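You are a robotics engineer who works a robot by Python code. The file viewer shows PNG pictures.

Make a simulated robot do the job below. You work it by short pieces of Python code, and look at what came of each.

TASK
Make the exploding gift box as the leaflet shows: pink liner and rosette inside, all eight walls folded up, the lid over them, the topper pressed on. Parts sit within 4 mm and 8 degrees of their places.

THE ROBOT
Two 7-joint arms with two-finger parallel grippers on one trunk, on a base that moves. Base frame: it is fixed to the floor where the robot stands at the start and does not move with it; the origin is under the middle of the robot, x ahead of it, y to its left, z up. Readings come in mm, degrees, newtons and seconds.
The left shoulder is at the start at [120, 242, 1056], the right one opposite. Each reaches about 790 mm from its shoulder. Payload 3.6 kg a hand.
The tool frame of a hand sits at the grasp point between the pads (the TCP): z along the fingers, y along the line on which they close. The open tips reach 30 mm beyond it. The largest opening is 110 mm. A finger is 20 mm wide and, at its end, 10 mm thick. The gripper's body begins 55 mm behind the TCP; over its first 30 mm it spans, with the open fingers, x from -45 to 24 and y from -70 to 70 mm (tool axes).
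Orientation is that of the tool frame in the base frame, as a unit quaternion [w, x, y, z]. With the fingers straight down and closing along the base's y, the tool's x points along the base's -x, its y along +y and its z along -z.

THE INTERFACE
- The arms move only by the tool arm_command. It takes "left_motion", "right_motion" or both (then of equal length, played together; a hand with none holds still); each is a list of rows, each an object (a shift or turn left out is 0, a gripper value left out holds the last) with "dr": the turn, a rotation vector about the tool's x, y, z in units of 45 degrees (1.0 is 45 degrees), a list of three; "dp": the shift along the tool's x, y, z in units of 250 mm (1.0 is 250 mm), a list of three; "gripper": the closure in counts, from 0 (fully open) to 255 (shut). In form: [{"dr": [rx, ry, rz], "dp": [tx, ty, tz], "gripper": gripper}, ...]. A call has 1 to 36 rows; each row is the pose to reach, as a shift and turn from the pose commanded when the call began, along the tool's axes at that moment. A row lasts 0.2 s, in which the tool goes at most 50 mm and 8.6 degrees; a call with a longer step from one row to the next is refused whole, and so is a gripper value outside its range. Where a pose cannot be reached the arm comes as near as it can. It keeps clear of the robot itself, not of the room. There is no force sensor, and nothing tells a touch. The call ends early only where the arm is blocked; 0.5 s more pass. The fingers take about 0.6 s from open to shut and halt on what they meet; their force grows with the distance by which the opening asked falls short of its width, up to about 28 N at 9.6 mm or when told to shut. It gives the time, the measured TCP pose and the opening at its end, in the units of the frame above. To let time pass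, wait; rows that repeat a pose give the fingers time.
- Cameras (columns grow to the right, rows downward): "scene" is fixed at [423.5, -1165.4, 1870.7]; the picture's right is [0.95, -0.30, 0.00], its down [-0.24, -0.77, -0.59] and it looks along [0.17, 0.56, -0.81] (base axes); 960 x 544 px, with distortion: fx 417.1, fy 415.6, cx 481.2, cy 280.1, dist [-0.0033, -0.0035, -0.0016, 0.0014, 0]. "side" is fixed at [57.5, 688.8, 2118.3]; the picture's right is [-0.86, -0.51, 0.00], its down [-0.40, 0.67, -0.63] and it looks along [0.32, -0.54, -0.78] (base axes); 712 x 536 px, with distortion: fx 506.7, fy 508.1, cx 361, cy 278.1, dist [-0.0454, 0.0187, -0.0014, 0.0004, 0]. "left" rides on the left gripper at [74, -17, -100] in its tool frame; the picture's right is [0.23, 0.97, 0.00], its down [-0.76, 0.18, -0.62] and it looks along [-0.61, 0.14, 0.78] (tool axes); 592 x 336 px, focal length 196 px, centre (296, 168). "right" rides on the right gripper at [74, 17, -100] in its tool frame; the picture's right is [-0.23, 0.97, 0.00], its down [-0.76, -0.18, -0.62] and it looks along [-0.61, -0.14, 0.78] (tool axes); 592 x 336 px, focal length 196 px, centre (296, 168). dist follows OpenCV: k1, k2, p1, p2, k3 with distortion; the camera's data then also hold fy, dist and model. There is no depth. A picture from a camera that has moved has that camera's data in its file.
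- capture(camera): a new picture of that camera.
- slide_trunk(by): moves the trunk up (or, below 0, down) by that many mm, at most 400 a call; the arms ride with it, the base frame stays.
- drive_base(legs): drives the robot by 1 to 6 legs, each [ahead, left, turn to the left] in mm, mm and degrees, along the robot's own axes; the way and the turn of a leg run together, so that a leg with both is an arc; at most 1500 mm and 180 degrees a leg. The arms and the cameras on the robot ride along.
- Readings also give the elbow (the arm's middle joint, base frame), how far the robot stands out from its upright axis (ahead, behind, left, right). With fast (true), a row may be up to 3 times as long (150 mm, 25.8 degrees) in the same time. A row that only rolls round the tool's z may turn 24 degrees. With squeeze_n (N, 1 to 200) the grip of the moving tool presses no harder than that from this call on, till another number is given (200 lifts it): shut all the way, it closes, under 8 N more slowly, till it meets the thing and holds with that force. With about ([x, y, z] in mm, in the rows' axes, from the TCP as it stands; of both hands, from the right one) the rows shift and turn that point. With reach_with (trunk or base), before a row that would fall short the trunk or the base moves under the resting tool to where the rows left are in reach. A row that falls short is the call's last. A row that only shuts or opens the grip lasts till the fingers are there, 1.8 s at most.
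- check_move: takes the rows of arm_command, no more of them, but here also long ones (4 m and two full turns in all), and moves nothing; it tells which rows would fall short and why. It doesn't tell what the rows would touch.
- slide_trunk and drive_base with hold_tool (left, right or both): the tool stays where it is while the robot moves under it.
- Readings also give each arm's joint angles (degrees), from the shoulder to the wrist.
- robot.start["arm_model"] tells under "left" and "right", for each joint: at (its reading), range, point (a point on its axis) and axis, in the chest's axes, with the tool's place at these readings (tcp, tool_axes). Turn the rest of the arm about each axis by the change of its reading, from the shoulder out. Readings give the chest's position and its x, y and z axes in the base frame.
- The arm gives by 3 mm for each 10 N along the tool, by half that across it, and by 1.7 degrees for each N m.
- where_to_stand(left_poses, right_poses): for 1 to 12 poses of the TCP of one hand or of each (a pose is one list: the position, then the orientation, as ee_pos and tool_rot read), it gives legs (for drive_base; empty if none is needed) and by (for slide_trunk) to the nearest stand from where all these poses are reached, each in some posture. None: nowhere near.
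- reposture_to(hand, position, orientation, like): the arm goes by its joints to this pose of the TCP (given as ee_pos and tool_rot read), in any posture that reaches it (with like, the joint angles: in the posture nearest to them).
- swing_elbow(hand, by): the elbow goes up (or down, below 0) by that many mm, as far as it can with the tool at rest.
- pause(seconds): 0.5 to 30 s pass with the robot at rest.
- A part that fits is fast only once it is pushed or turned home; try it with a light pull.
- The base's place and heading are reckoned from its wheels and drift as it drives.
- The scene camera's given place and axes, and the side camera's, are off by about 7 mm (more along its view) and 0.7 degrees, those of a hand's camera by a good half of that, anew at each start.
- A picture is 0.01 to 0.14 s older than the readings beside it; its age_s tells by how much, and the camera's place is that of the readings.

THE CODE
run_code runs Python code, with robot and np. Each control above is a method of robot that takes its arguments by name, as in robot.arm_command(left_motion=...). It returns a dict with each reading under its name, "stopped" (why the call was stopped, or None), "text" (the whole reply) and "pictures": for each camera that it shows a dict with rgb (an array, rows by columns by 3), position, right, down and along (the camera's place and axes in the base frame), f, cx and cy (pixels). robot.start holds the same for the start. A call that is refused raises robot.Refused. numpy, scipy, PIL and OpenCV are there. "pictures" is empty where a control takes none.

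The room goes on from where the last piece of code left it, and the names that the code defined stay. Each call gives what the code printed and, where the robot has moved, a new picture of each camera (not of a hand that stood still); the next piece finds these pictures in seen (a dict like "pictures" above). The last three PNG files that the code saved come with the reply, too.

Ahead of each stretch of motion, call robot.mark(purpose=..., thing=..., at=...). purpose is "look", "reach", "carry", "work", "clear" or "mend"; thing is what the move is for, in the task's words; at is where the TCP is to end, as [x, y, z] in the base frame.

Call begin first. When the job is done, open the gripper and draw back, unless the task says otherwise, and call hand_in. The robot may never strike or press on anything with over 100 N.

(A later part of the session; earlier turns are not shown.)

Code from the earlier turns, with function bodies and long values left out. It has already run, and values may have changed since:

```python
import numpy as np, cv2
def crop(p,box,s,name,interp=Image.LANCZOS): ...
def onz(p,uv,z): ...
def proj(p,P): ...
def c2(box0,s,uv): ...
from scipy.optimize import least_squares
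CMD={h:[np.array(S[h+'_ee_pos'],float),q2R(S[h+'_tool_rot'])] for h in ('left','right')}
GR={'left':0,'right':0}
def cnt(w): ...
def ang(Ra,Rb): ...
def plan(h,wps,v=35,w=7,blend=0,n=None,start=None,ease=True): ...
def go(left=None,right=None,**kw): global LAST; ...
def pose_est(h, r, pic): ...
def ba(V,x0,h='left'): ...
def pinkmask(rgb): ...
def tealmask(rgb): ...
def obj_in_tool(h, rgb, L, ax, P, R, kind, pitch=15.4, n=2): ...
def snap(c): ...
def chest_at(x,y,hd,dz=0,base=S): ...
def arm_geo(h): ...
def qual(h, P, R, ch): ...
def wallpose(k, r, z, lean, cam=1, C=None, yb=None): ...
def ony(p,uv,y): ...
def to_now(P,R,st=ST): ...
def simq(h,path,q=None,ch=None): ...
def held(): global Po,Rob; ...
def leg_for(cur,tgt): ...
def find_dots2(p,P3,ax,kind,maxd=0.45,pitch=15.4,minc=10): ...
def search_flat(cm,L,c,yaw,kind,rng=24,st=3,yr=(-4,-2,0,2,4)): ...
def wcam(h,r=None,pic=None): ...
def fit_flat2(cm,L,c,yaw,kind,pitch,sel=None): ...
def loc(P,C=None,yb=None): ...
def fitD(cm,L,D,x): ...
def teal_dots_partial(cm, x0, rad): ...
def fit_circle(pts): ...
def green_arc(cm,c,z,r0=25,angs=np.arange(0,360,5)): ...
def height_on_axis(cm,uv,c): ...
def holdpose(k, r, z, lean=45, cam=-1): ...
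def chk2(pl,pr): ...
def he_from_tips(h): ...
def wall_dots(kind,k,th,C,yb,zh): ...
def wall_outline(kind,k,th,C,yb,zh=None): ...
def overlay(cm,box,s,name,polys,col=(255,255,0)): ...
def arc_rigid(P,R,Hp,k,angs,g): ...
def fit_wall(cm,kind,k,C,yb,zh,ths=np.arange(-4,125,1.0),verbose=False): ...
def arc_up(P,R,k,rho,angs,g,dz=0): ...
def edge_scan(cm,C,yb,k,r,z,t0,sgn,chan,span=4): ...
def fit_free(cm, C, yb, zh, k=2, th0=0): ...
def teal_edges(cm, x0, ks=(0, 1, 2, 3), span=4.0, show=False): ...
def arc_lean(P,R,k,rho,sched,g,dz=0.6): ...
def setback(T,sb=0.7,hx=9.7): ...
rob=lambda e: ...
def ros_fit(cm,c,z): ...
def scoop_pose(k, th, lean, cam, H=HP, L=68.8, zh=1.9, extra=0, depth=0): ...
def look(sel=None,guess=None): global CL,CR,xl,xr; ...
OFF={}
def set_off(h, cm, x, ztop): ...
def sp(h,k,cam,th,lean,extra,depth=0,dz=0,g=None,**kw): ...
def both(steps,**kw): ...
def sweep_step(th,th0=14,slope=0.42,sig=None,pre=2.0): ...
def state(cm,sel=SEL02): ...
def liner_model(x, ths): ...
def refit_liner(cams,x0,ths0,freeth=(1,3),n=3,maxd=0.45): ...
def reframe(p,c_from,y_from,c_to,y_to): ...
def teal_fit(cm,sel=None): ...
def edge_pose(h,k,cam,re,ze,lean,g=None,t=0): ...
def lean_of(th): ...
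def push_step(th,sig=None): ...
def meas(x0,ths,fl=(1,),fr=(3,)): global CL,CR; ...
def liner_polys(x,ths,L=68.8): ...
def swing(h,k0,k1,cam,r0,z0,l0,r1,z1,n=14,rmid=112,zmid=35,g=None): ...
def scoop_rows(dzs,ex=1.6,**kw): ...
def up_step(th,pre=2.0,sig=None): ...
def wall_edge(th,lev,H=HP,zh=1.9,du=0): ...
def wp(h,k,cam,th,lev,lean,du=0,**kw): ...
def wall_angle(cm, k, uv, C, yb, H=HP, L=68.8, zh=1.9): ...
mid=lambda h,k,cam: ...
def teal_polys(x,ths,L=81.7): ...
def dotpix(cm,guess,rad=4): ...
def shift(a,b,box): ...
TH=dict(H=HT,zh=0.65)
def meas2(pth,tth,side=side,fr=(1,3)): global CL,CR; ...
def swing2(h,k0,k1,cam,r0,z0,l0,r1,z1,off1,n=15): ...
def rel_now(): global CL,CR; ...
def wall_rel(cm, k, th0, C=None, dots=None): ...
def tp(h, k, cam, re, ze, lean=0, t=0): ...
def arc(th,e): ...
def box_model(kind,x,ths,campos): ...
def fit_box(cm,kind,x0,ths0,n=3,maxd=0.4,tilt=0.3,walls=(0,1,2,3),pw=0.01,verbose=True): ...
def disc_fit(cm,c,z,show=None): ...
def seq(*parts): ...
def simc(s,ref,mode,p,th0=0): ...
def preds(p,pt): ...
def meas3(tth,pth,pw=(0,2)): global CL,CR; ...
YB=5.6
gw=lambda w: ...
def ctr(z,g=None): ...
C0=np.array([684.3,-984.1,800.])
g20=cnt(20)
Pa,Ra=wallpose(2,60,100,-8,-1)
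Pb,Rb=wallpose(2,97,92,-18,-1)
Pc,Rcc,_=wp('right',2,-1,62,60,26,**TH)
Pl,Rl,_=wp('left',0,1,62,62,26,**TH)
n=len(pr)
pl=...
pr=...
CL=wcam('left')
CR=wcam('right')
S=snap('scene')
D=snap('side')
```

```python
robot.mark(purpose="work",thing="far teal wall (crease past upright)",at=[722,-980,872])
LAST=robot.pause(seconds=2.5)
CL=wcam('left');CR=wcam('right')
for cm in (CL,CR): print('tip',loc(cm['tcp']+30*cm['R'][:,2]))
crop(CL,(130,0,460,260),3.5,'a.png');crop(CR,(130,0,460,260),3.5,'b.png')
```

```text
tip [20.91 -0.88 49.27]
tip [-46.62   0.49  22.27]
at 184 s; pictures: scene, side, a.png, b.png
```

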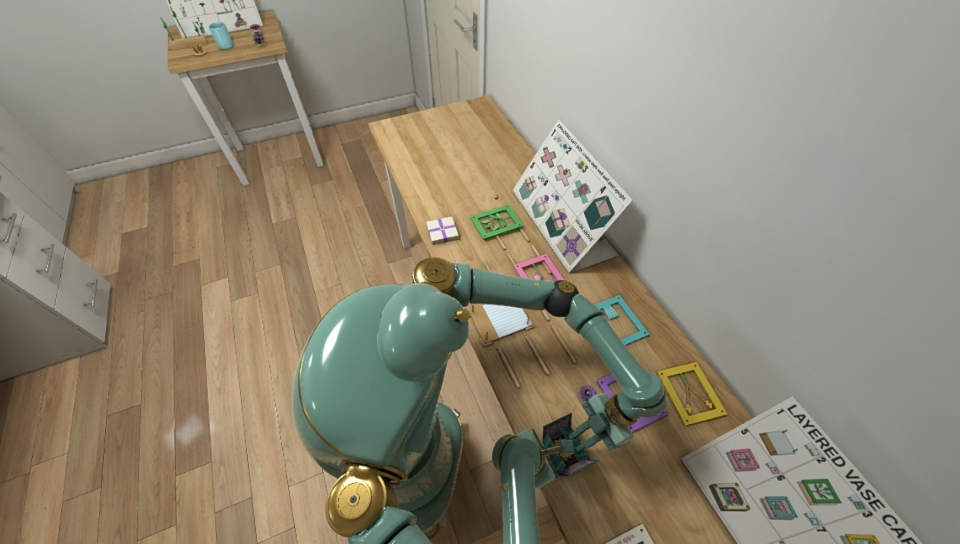

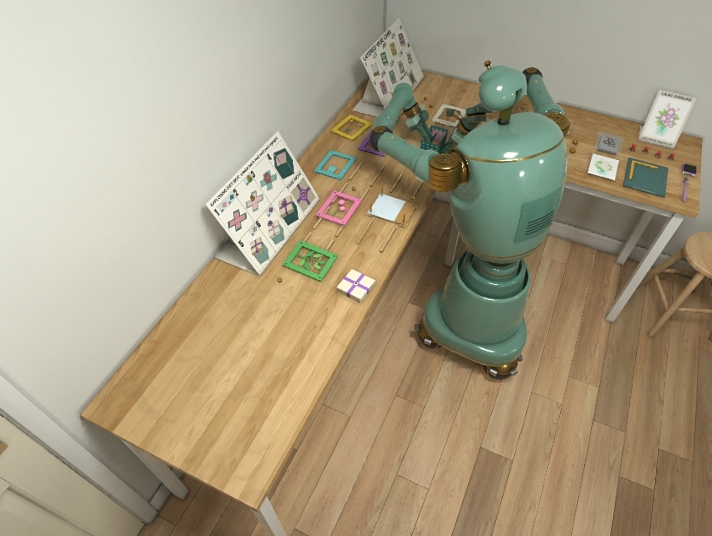

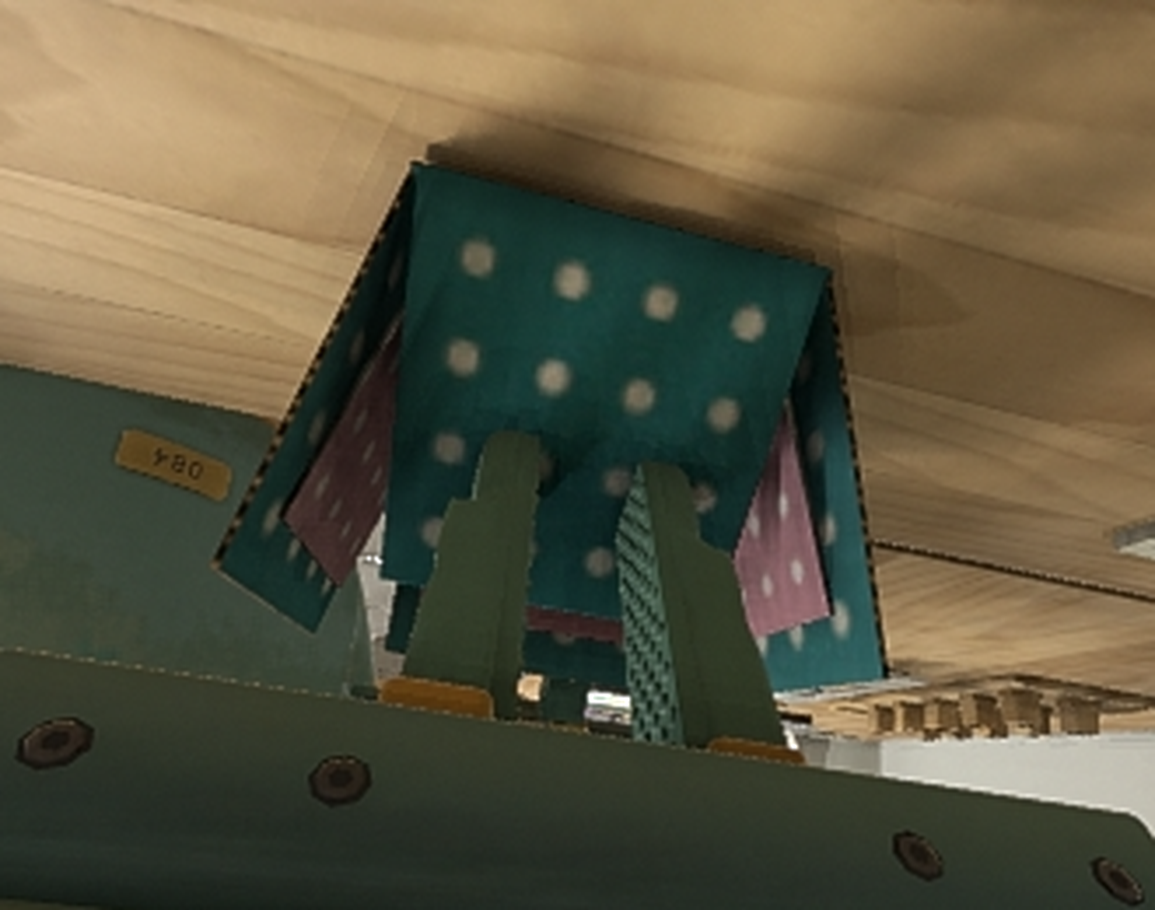

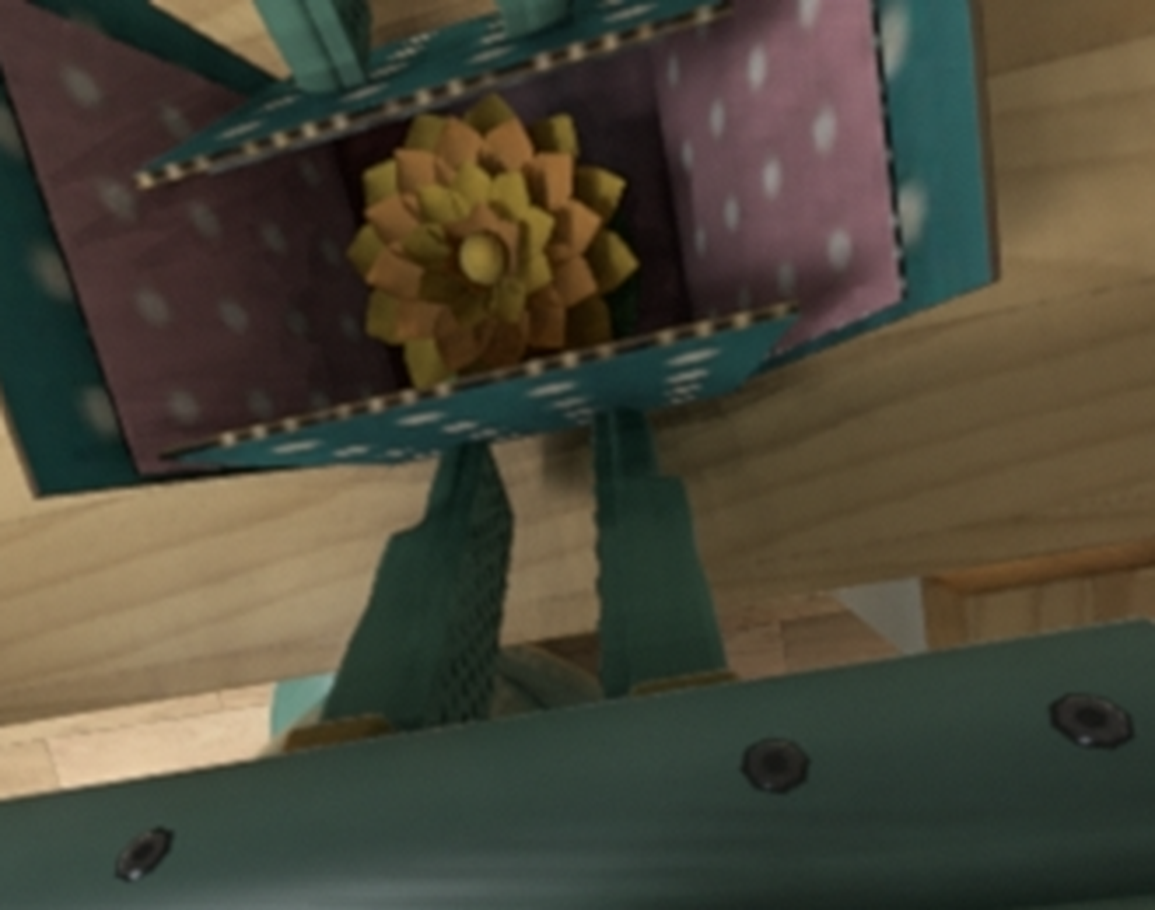

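```python
pl=plan('left',[wp('left',0,1,th,lv,ln,**TH) for th,lv,ln in [(113,58,37),(106,45,35),(102,33,34),(101,28,34)]],v=12,w=3)
n=len(pl)
pr=plan('right',[wp('right',2,-1,th,lv,ln,**TH) for th,lv,ln in [(102,28,28),(102.5,42,29),(103,60,31)]],n=n)
print(n,chk2(pl,pr))
pr2=plan('right',[wp('right',2,-1,th,lv,ln,**TH) for th,lv,ln in [(108,61,33),(113,62,35),(118.5,62,37)]],v=6,w=2,start=pr[-1])
print(chk2(pl+[pl[-1]]*len(pr2),pr+pr2))
```

```text
5 every row is in reach
every row is in reach
at 184 s; pictures: scene, side
```

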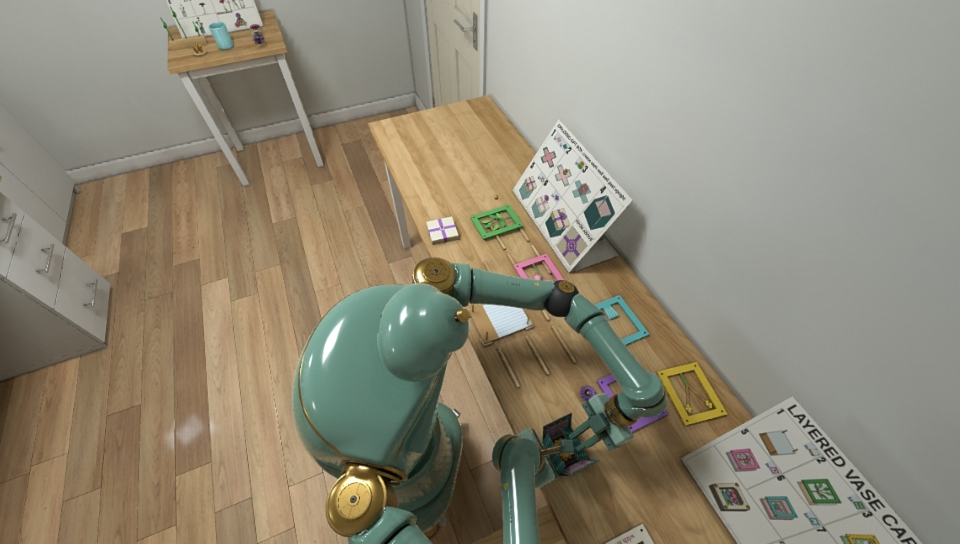

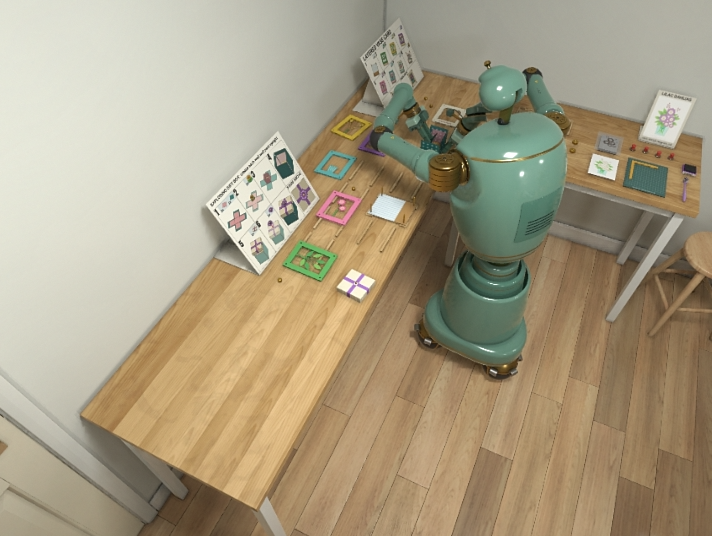

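```python
pl=plan('left',[wp('left',0,1,th,lv,ln,**TH) for th,lv,ln in [(113,58,37),(106,45,35),(102,33,34),(101,29,34)]],n=7)
pr=plan('right',[wp('right',2,-1,th,lv,ln,**TH) for th,lv,ln in [(101.5,28,28),(102,42,29),(103,60,31),(107,61,33),(111,62,34)]],n=9)
robot.mark(purpose="work",thing="near teal wall (crease past upright)",at=[float(x) for x in pr[-1][0]])
go(left=pl,right=pr)
CL=wcam('left');CR=wcam('right')
for cm in (CL,CR): print('tip',loc(cm['tcp']+30*cm['R'][:,2]))
xt0=np.r_[C0[:2],801.25,0,0,YB]
overlay(CL,(130,0,460,260),3.5,'a.png',teal_polys(xt0,[101,79,111,79]));overlay(CR,(130,0,460,260),3.5,'b.png',teal_polys(xt0,[101,79,111,79]))
```

```text
left t 186.2 pos [ 746.8 -978.7  849. ] err [ 1.22 -1.07  1.52] rot err [-0.24 -0.12 -0.13] w 19.7 q [96.1, 13.5, -80.4, 65.4, 149.8, -115.0, -54.0]
right t 186.2 pos [ 639.3 -989.4  878.9] err [ 0.54 -0.36  0.41] rot err [-0.16  0.1  -0.01] w 19.2 q [112.9, 33.3, -100.3, 134.9, -147.6, 82.4, 50.6]
tip [45.53 -0.42 24.08]
tip [-29.62  -0.86  54.  ]
at 186 s; pictures: scene, right, left, side, a.png, b.png
```

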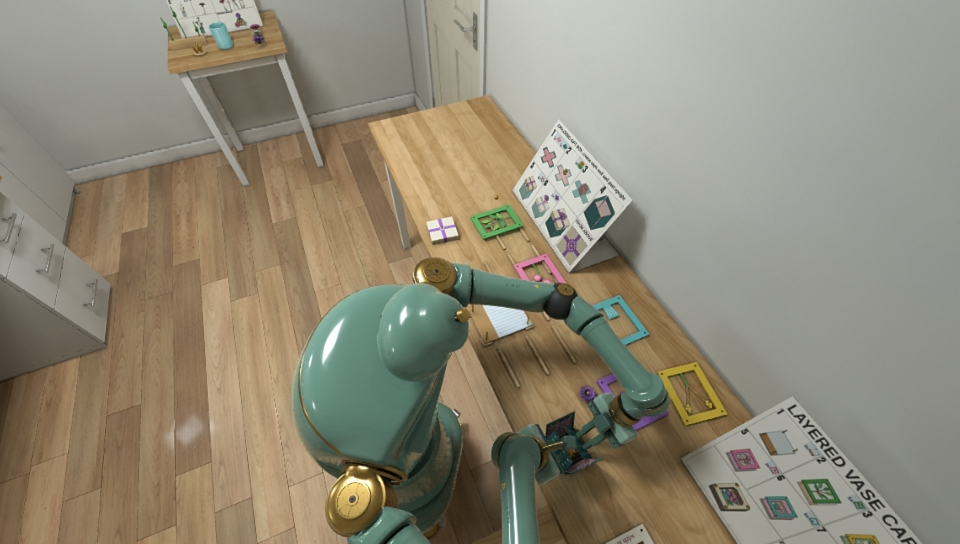

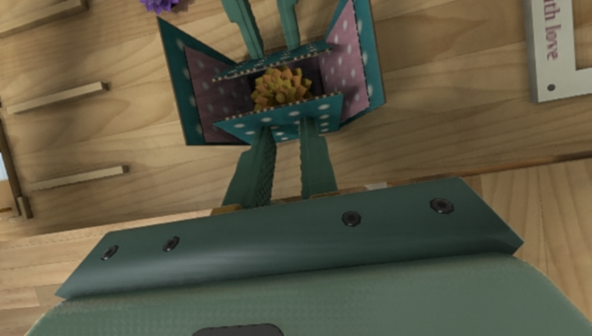

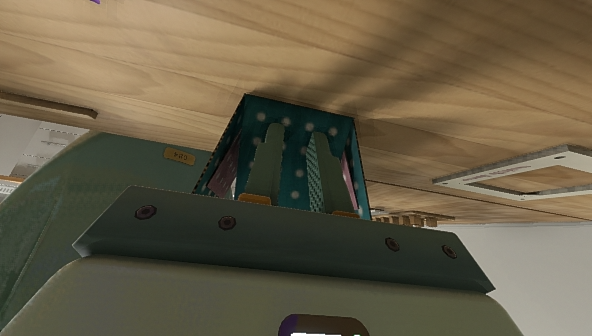

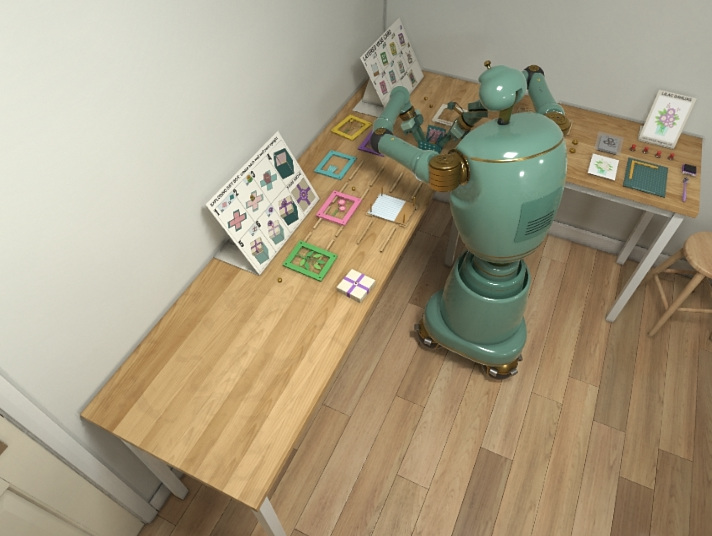

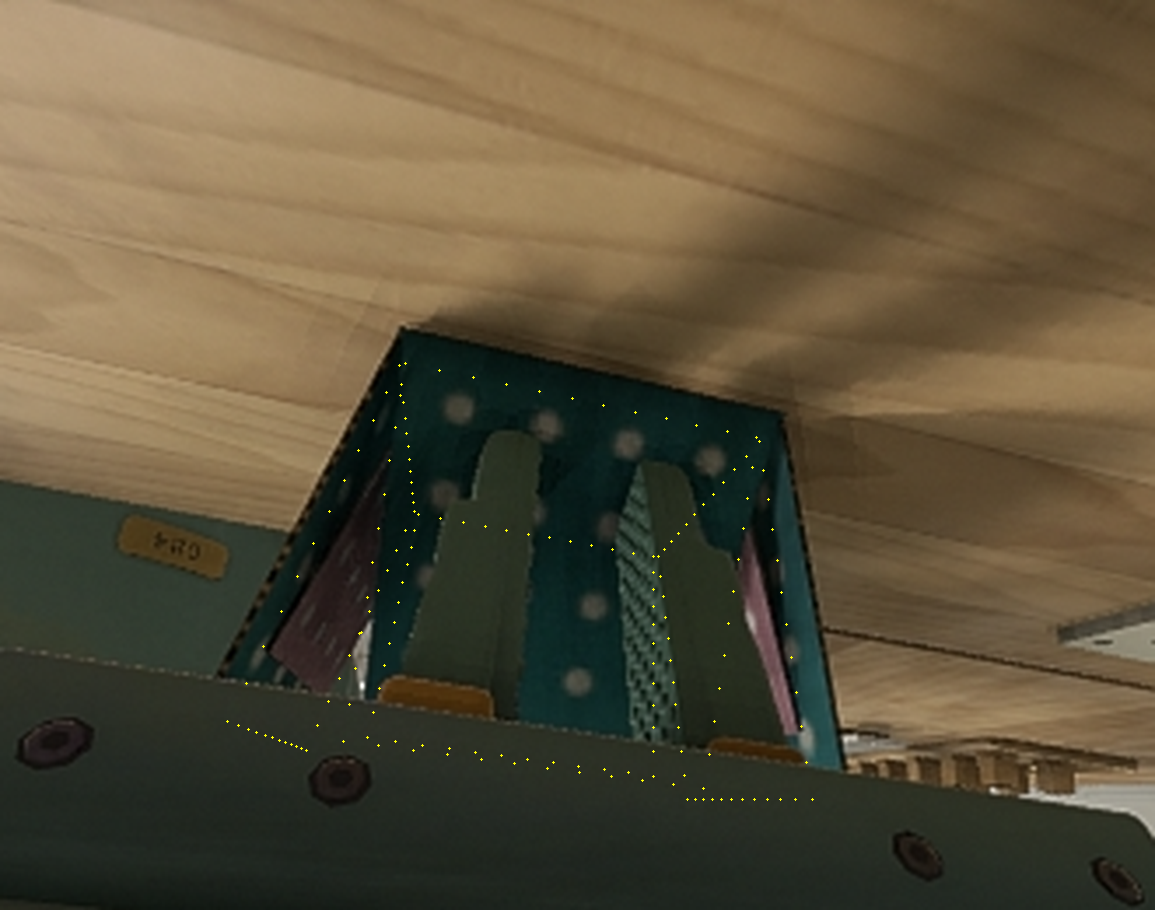

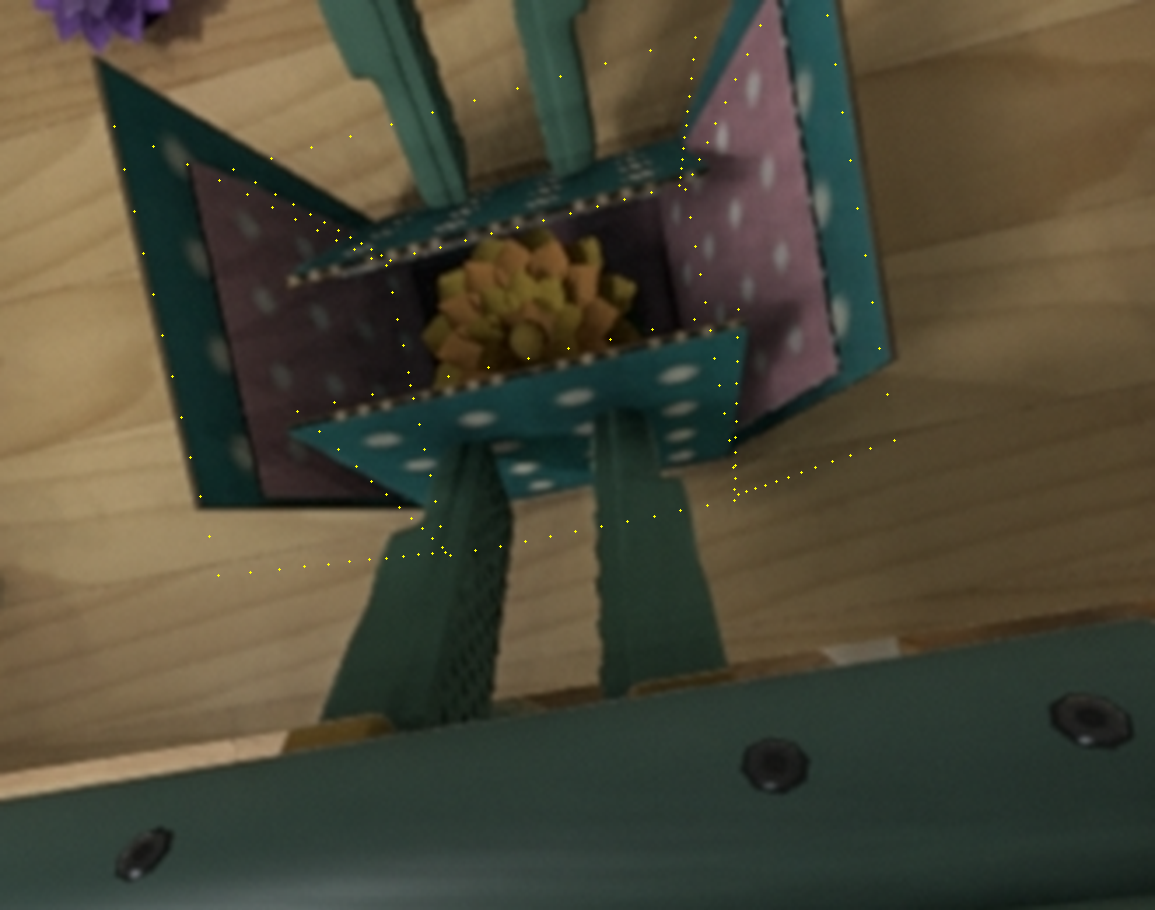

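```python
b0=(130,0)
for uv in [(402,325),(781,413)]:
    print(loc(onz(CL,c2(b0,3.5,uv),800.6)))
# fit corners
def fitcorn(obs,x0,th0,tilt=0.3,fixz=True):
    # obs: list of (cam,k,idx,uv)
    def f(y):
        x=np.r_[y[0],y[1],y[2],y[3],y[4],y[5]];Pl=teal_polys(x,y[6:])
        r=[proj(cm,Pl[k][i][None])[0]-np.array(uv) for cm,k,i,uv in obs]
        return np.r_[np.concatenate(r),tilt*y[3:5],(2 if fixz else 0.1)*(y[2]-801.25),0.002*(y[6:]-np.array(th0))]
    s=least_squares(f,np.r_[x0,th0],loss='soft_l1',f_scale=0.7)
    print('loc',loc(s.x[:3]).round(2),'tilt',s.x[3:5].round(1),'yaw',s.x[5].round(2),'ths',s.x[6:].round(1),'res',np.round(np.linalg.norm(s.fun[:2*len(obs)].reshape(-1,2),axis=1),1))
    return s.x[:6],s.x[6:]
q=lambda uv:c2(b0,3.5,uv)
# corner order: 0 hinge(-t),1 top(-t),2 top(+t),3 hinge(+t)
obs=[(CL,0,3,q((402,325))),(CL,0,0,q((781,413))),
     (CR,0,2,q((289,283))),(CR,0,1,q((708,172))),
     (CR,1,1,q((96,58))),(CR,1,2,q((198,507))),
     (CR,2,1,q((291,432))),(CR,2,2,q((746,325))),(CR,3,1,q((893,358))),(CR,2,3,q((730,455)))]
for cm,k,i,uv in obs: print(k,i,np.round(uv,1),proj(cm,teal_polys(xt0+[10,0,0,0,0,0],[118,79,102,79])[k][i][None]).round(1))
```

```text
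[54.91 41.    0.6 ]
[ 53.43 -41.67   0.6 ]
0 3 [244.5  92.5] [[246.1  95.2]]
0 0 [352.8 117.6] [[352.4 118.6]]
0 2 [212.2  80.5] [[210.1  75. ]]
0 1 [331.9  48.8] [[333.3  42.6]]
1 1 [157.1  16.2] [[159.6  17.9]]
1 2 [186.2 144.5] [[189.7 147.8]]
2 1 [212.8 123.1] [[213.7 119.6]]
2 2 [342.8  92.5] [[343.7  89.8]]
3 1 [384.8 101.9] [[384.  106.5]]
2 3 [338.2 129.6] [[338.6 132. ]]
at 186 s; pictures: none, as the robot has not moved
```

```python
xt,tt=fitcorn(obs,xt0+[10,0,0,0,0,0],[118,79,102,79])
xp,tp=fit_box(CR,'pink',np.r_[xt[:2],802.5,0,0,xt[5]],[115,73,97,74],walls=(1,3))
print(loc(xp[:3]))
overlay(CL,(130,0,460,260),3.5,'a.png',teal_polys(xt,tt));overlay(CR,(130,0,430,180),4,'b.png',teal_polys(xt,tt)+liner_polys(xp,tp))
```

```text
loc [11.87 -0.53  1.19] tilt [-0.4  0.2] yaw 5.72 ths [121.6  78.3  99.1  77.9] res [0.9 0.6 0.2 0.1 0.3 0.5 0.4 0.2 0.3 0.4]
pink [ 691.69 -983.75  803.     -0.09    0.      5.65] [115.   73.1  97.   73.1] n [0, 3, 0, 10] res 0.07
[ 7.39 -0.37  3.  ]
at 186 s; pictures: a.png, b.png
```

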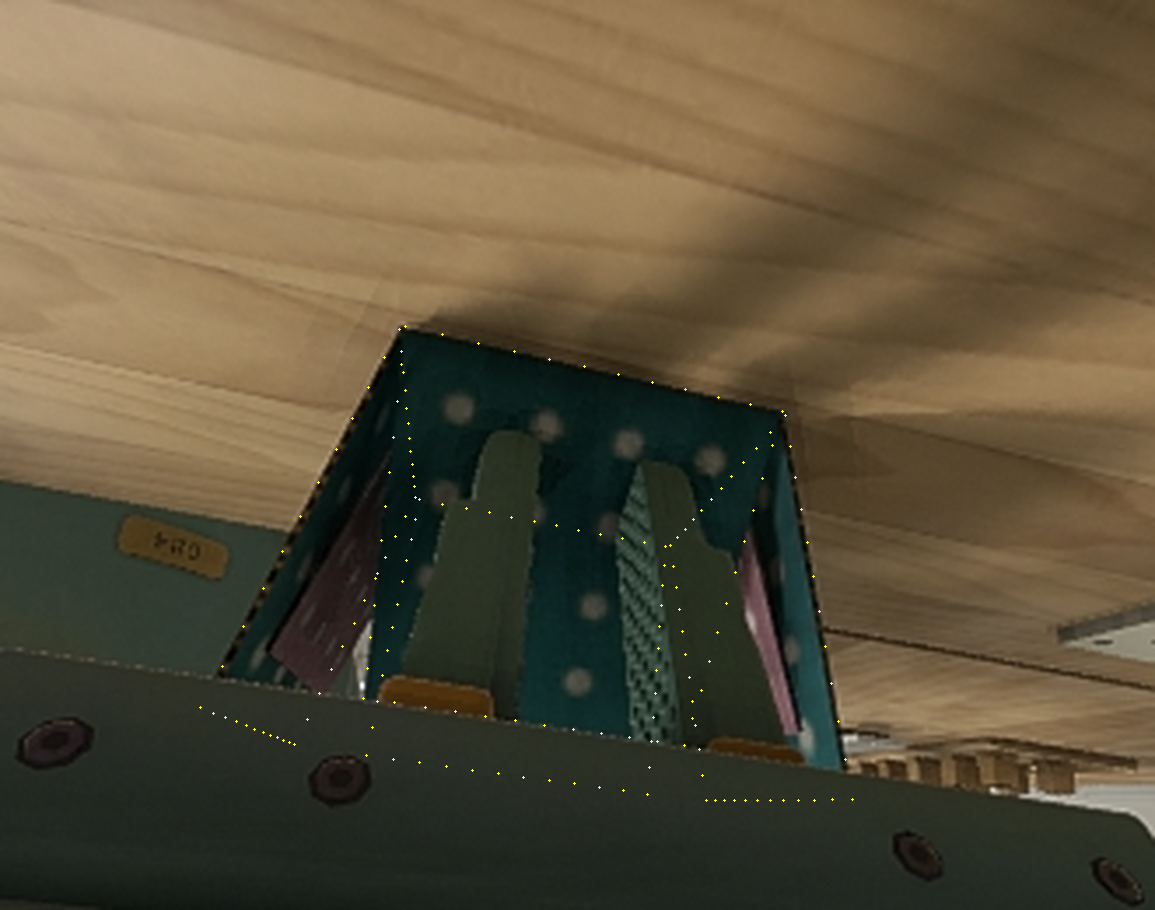

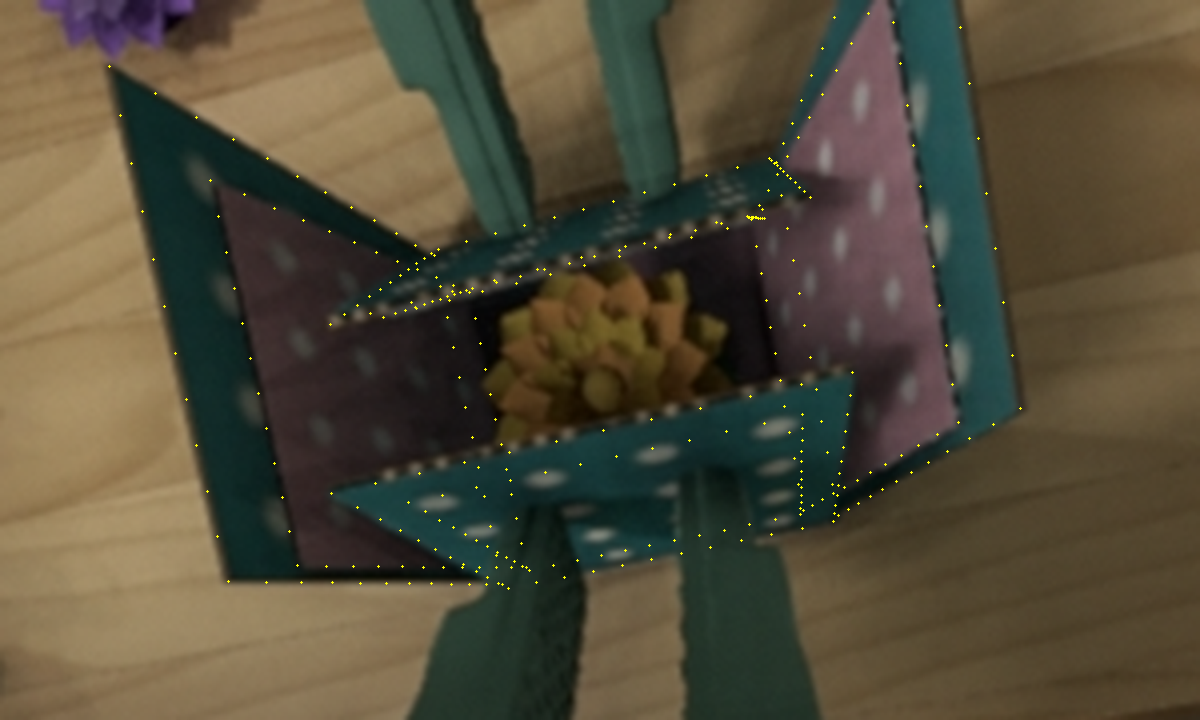

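```python
C0=np.r_[xt[:2],800.];YB=5.7
print(C0)
pl=plan('left',[wp('left',0,1,th,lv,ln,**TH) for th,lv,ln in [(112,29,34),(103,26,33),(97,25,32)]],n=4)
pr0=(CMD['right'][0],CMD['right'][1],GR['right'])
pr=[pr0]*2+plan('right',[wp('right',2,-1,th,lv,ln,**TH) for th,lv,ln in [(104,60,34),(112,62,35)]],n=5)
print(chk2(pl,pr))
robot.mark(purpose="work",thing="near teal wall (crease past upright)",at=[float(x) for x in pr[-1][0]])
go(left=pl,right=pr)
CL=wcam('left');CR=wcam('right')
for cm in (CL,CR): print('tip',loc(cm['tcp']+30*cm['R'][:,2]))
xt0=np.r_[C0[:2],801.25,0,0,YB]
overlay(CL,(130,0,460,260),3.5,'a.png',teal_polys(xt0,[97,78,112,78]));overlay(CR,(130,0,460,260),3.5,'b.png',teal_polys(xt0,[97,78,112,78]))
```

```text
[ 696.16 -983.47  800.  ]
every row is in reach
left t 187.8 pos [ 759.9 -976.6  845.4] err [0.68 0.12 0.76] rot err [ 0.16 -0.02 -0.14] w 19.7 q [96.5, 13.0, -80.6, 62.8, 148.7, -116.2, -55.2]
right t 187.8 pos [ 651.1 -987.9  878.1] err [-0.2   0.52  0.43] rot err [-0.06  0.16 -0.19] w 19.2 q [112.2, 32.3, -100.1, 132.6, -148.3, 81.4, 50.3]
tip [48.15  0.03 20.39]
tip [-28.48   0.01  52.82]
at 188 s; pictures: scene, right, left, side, a.png, b.png
```

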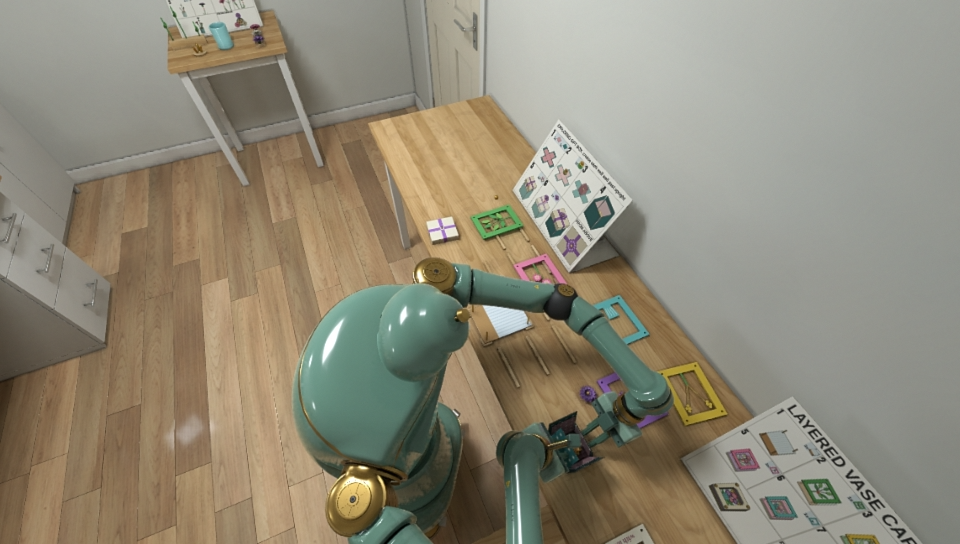

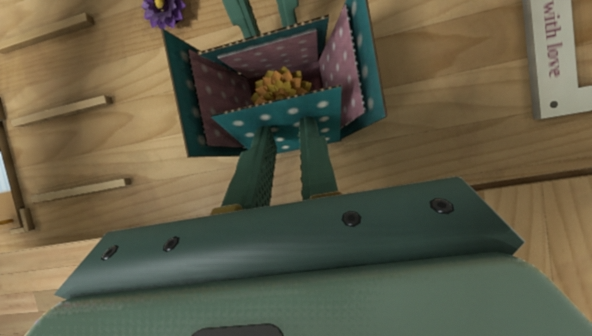

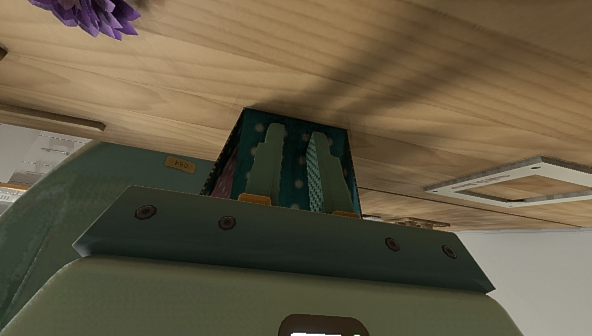

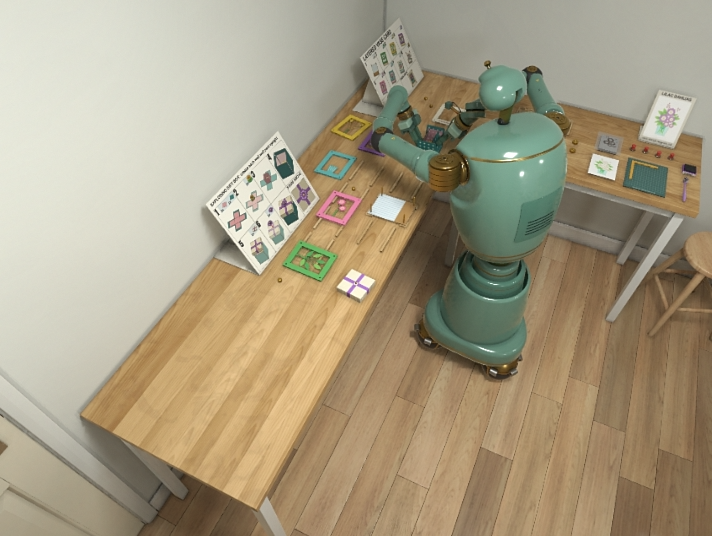

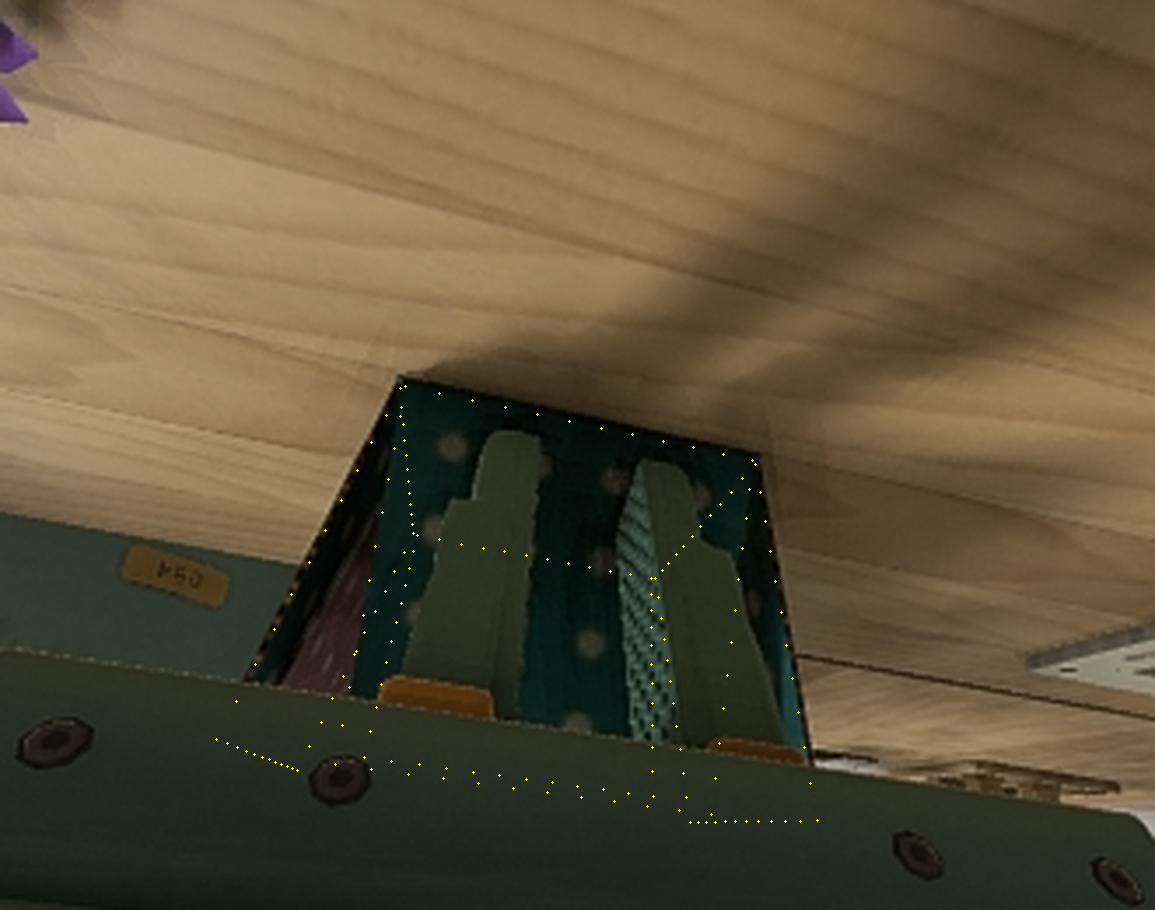

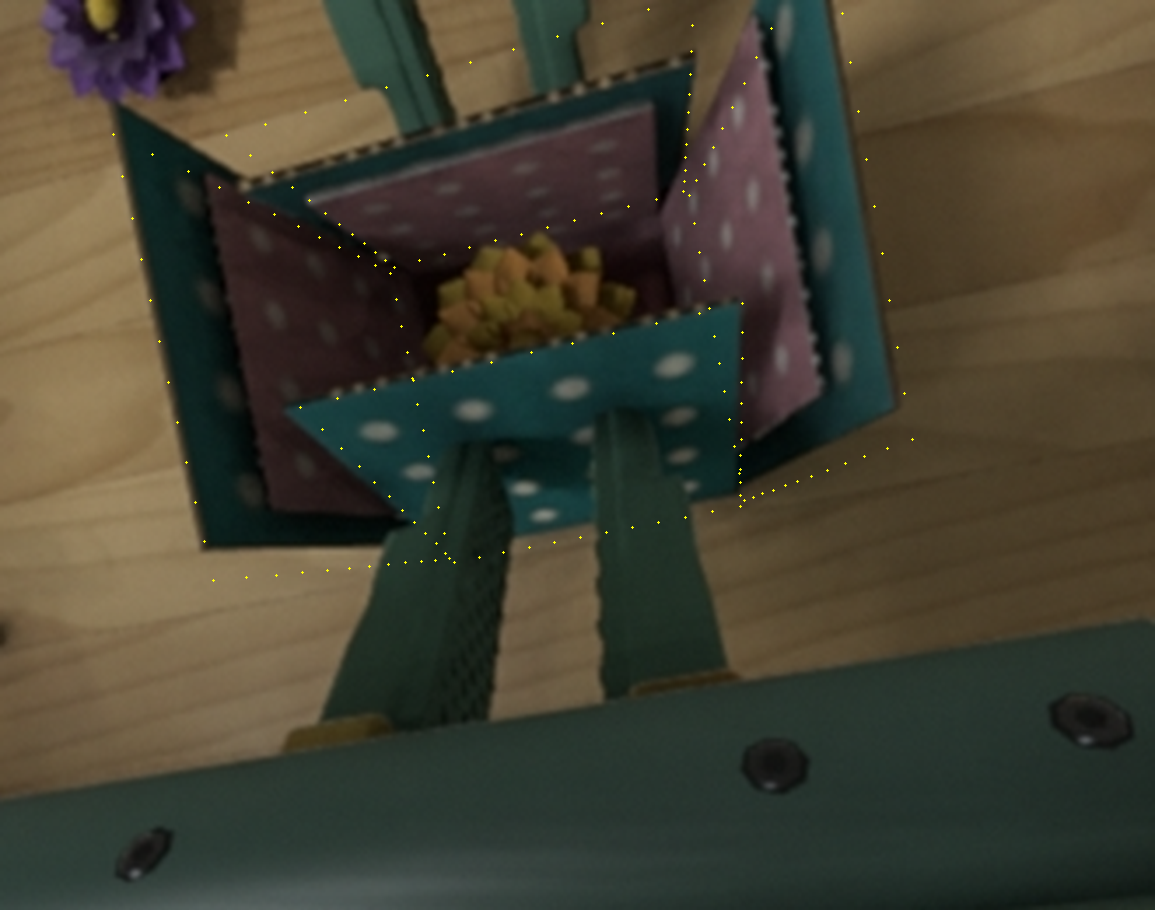

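```python
obs=[(CL,0,3,q((400,376))),(CL,0,0,q((760,455))),
     (CR,0,2,q((240,186))),(CR,0,1,q((694,57))),
     (CR,1,1,q((116,102))),(CR,1,2,q((203,548))),
     (CR,2,1,q((286,408))),(CR,2,2,q((741,301))),(CR,3,1,q((896,406))),(CR,2,3,q((738,493)))]
xt,tt=fitcorn(obs,xt0+[3,0,0,0,0,0],[104,79,109,79],tilt=0.05,fixz=False)
xp,tp=fit_box(CR,'pink',np.r_[xt[:2],803.5,0,0,xt[5]],[99,77,104,77],walls=(0,1,3),tilt=0.05)
print(loc(xp[:3]))
overlay(CL,(130,0,460,260),3.5,'a.png',teal_polys(xt,tt));overlay(CR,(130,0,430,180),4,'b.png',teal_polys(xt,tt)+liner_polys(xp,tp))
```

```text
loc [3.06 0.17 2.13] tilt [-0.7  1.5] yaw 5.5 ths [105.9  79.5 107.6  79. ] res [1.6 0.8 0.5 0.9 0.7 0.4 0.1 0.5 0.1 0.6]
pink [ 699.54 -982.07  803.59   -0.41    1.29    5.3 ] [101.4  76.3 104.   75.9] n [12, 6, 0, 10] res 0.12
[3.5  1.05 3.59]
at 188 s; pictures: a.png, b.png
```

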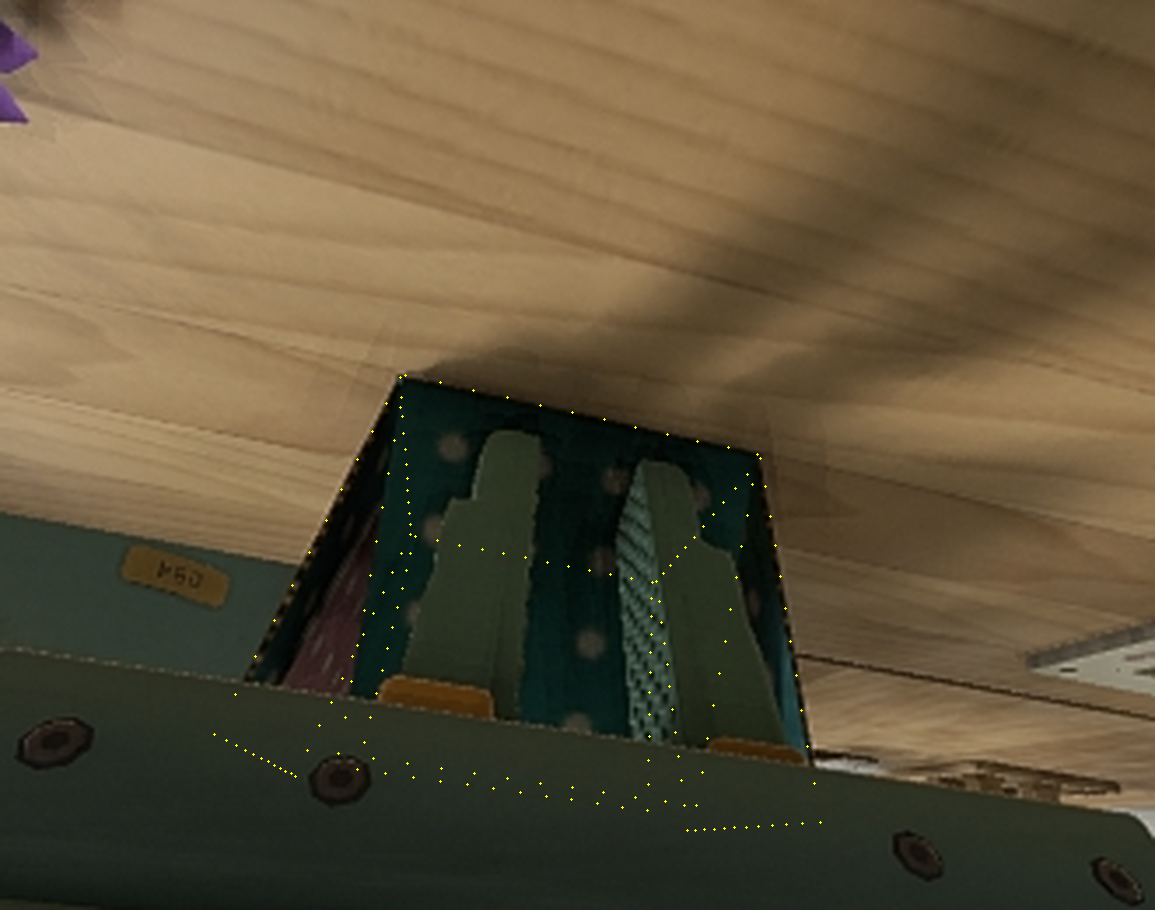

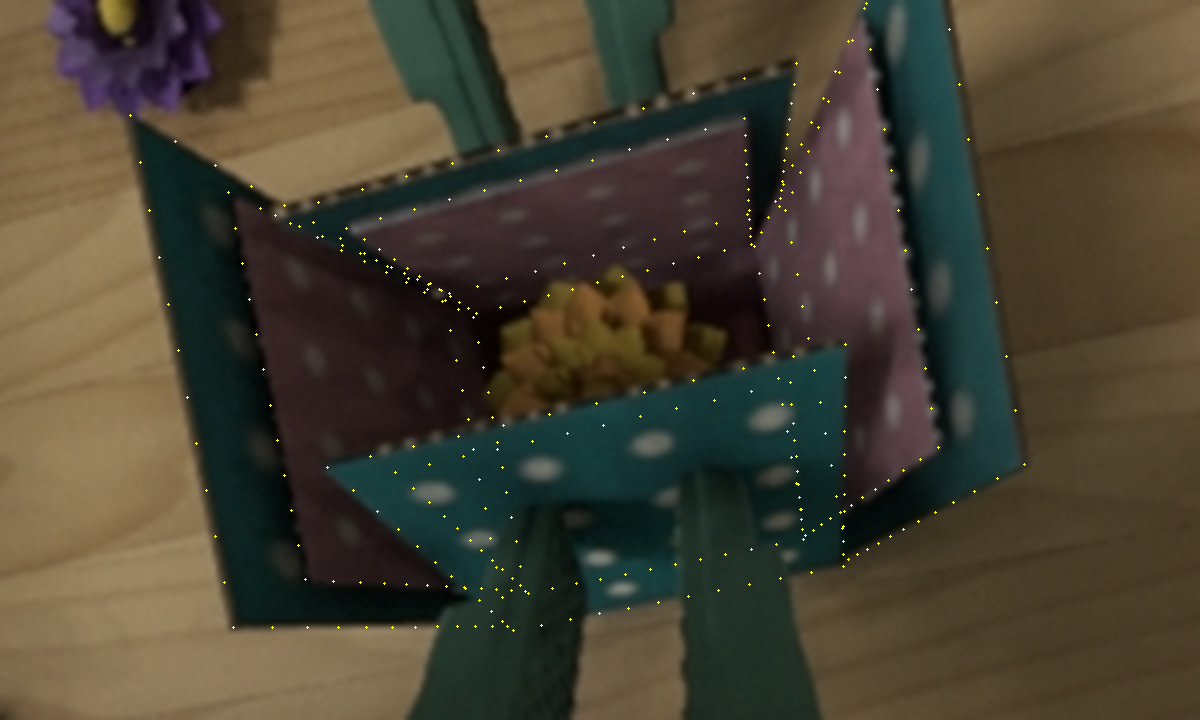

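```python
C0=np.r_[xt[:2],800.];YB=5.5
pl=plan('left',[wp('left',0,1,th,lv,ln,**TH) for th,lv,ln in [(103,23,32),(100.5,21,32)]],n=5)
pr=plan('right',[wp('right',2,-1,th,lv,ln,**TH) for th,lv,ln in [(113,62,36),(118.5,62,37)]],n=5)
print(chk2(pl,pr))
robot.mark(purpose="work",thing="near teal wall (crease past upright)",at=[float(x) for x in pr[-1][0]])
go(left=pl,right=pr)
CL=wcam('left');CR=wcam('right')
for cm in (CL,CR): print('tip',loc(cm['tcp']+30*cm['R'][:,2]))
xt0=np.r_[C0[:2],801.25,0,0,YB]
overlay(CL,(130,0,460,260),3.5,'a.png',teal_polys(xt0,[101,79,118,79]));overlay(CR,(130,0,460,260),3.5,'b.png',teal_polys(xt0,[101,79,118,79]))
```

```text
every row is in reach
left t 189.2 pos [ 762.4 -976.4  842.1] err [0.91 0.14 1.59] rot err [ 0.16 -0.02  0.06] w 19.6 q [96.1, 12.8, -80.5, 61.9, 148.3, -116.4, -56.0]
right t 189.2 pos [ 660.1 -985.9  873.7] err [ 0.07  1.34 -0.14] rot err [0.03 0.1  0.19] w 19.3 q [110.8, 31.9, -100.5, 131.7, -151.4, 80.3, 51.3]
tip [47.37  0.3  16.36]
tip [-20.91   0.12  49.74]
at 189 s; pictures: scene, right, left, side, a.png, b.png
```

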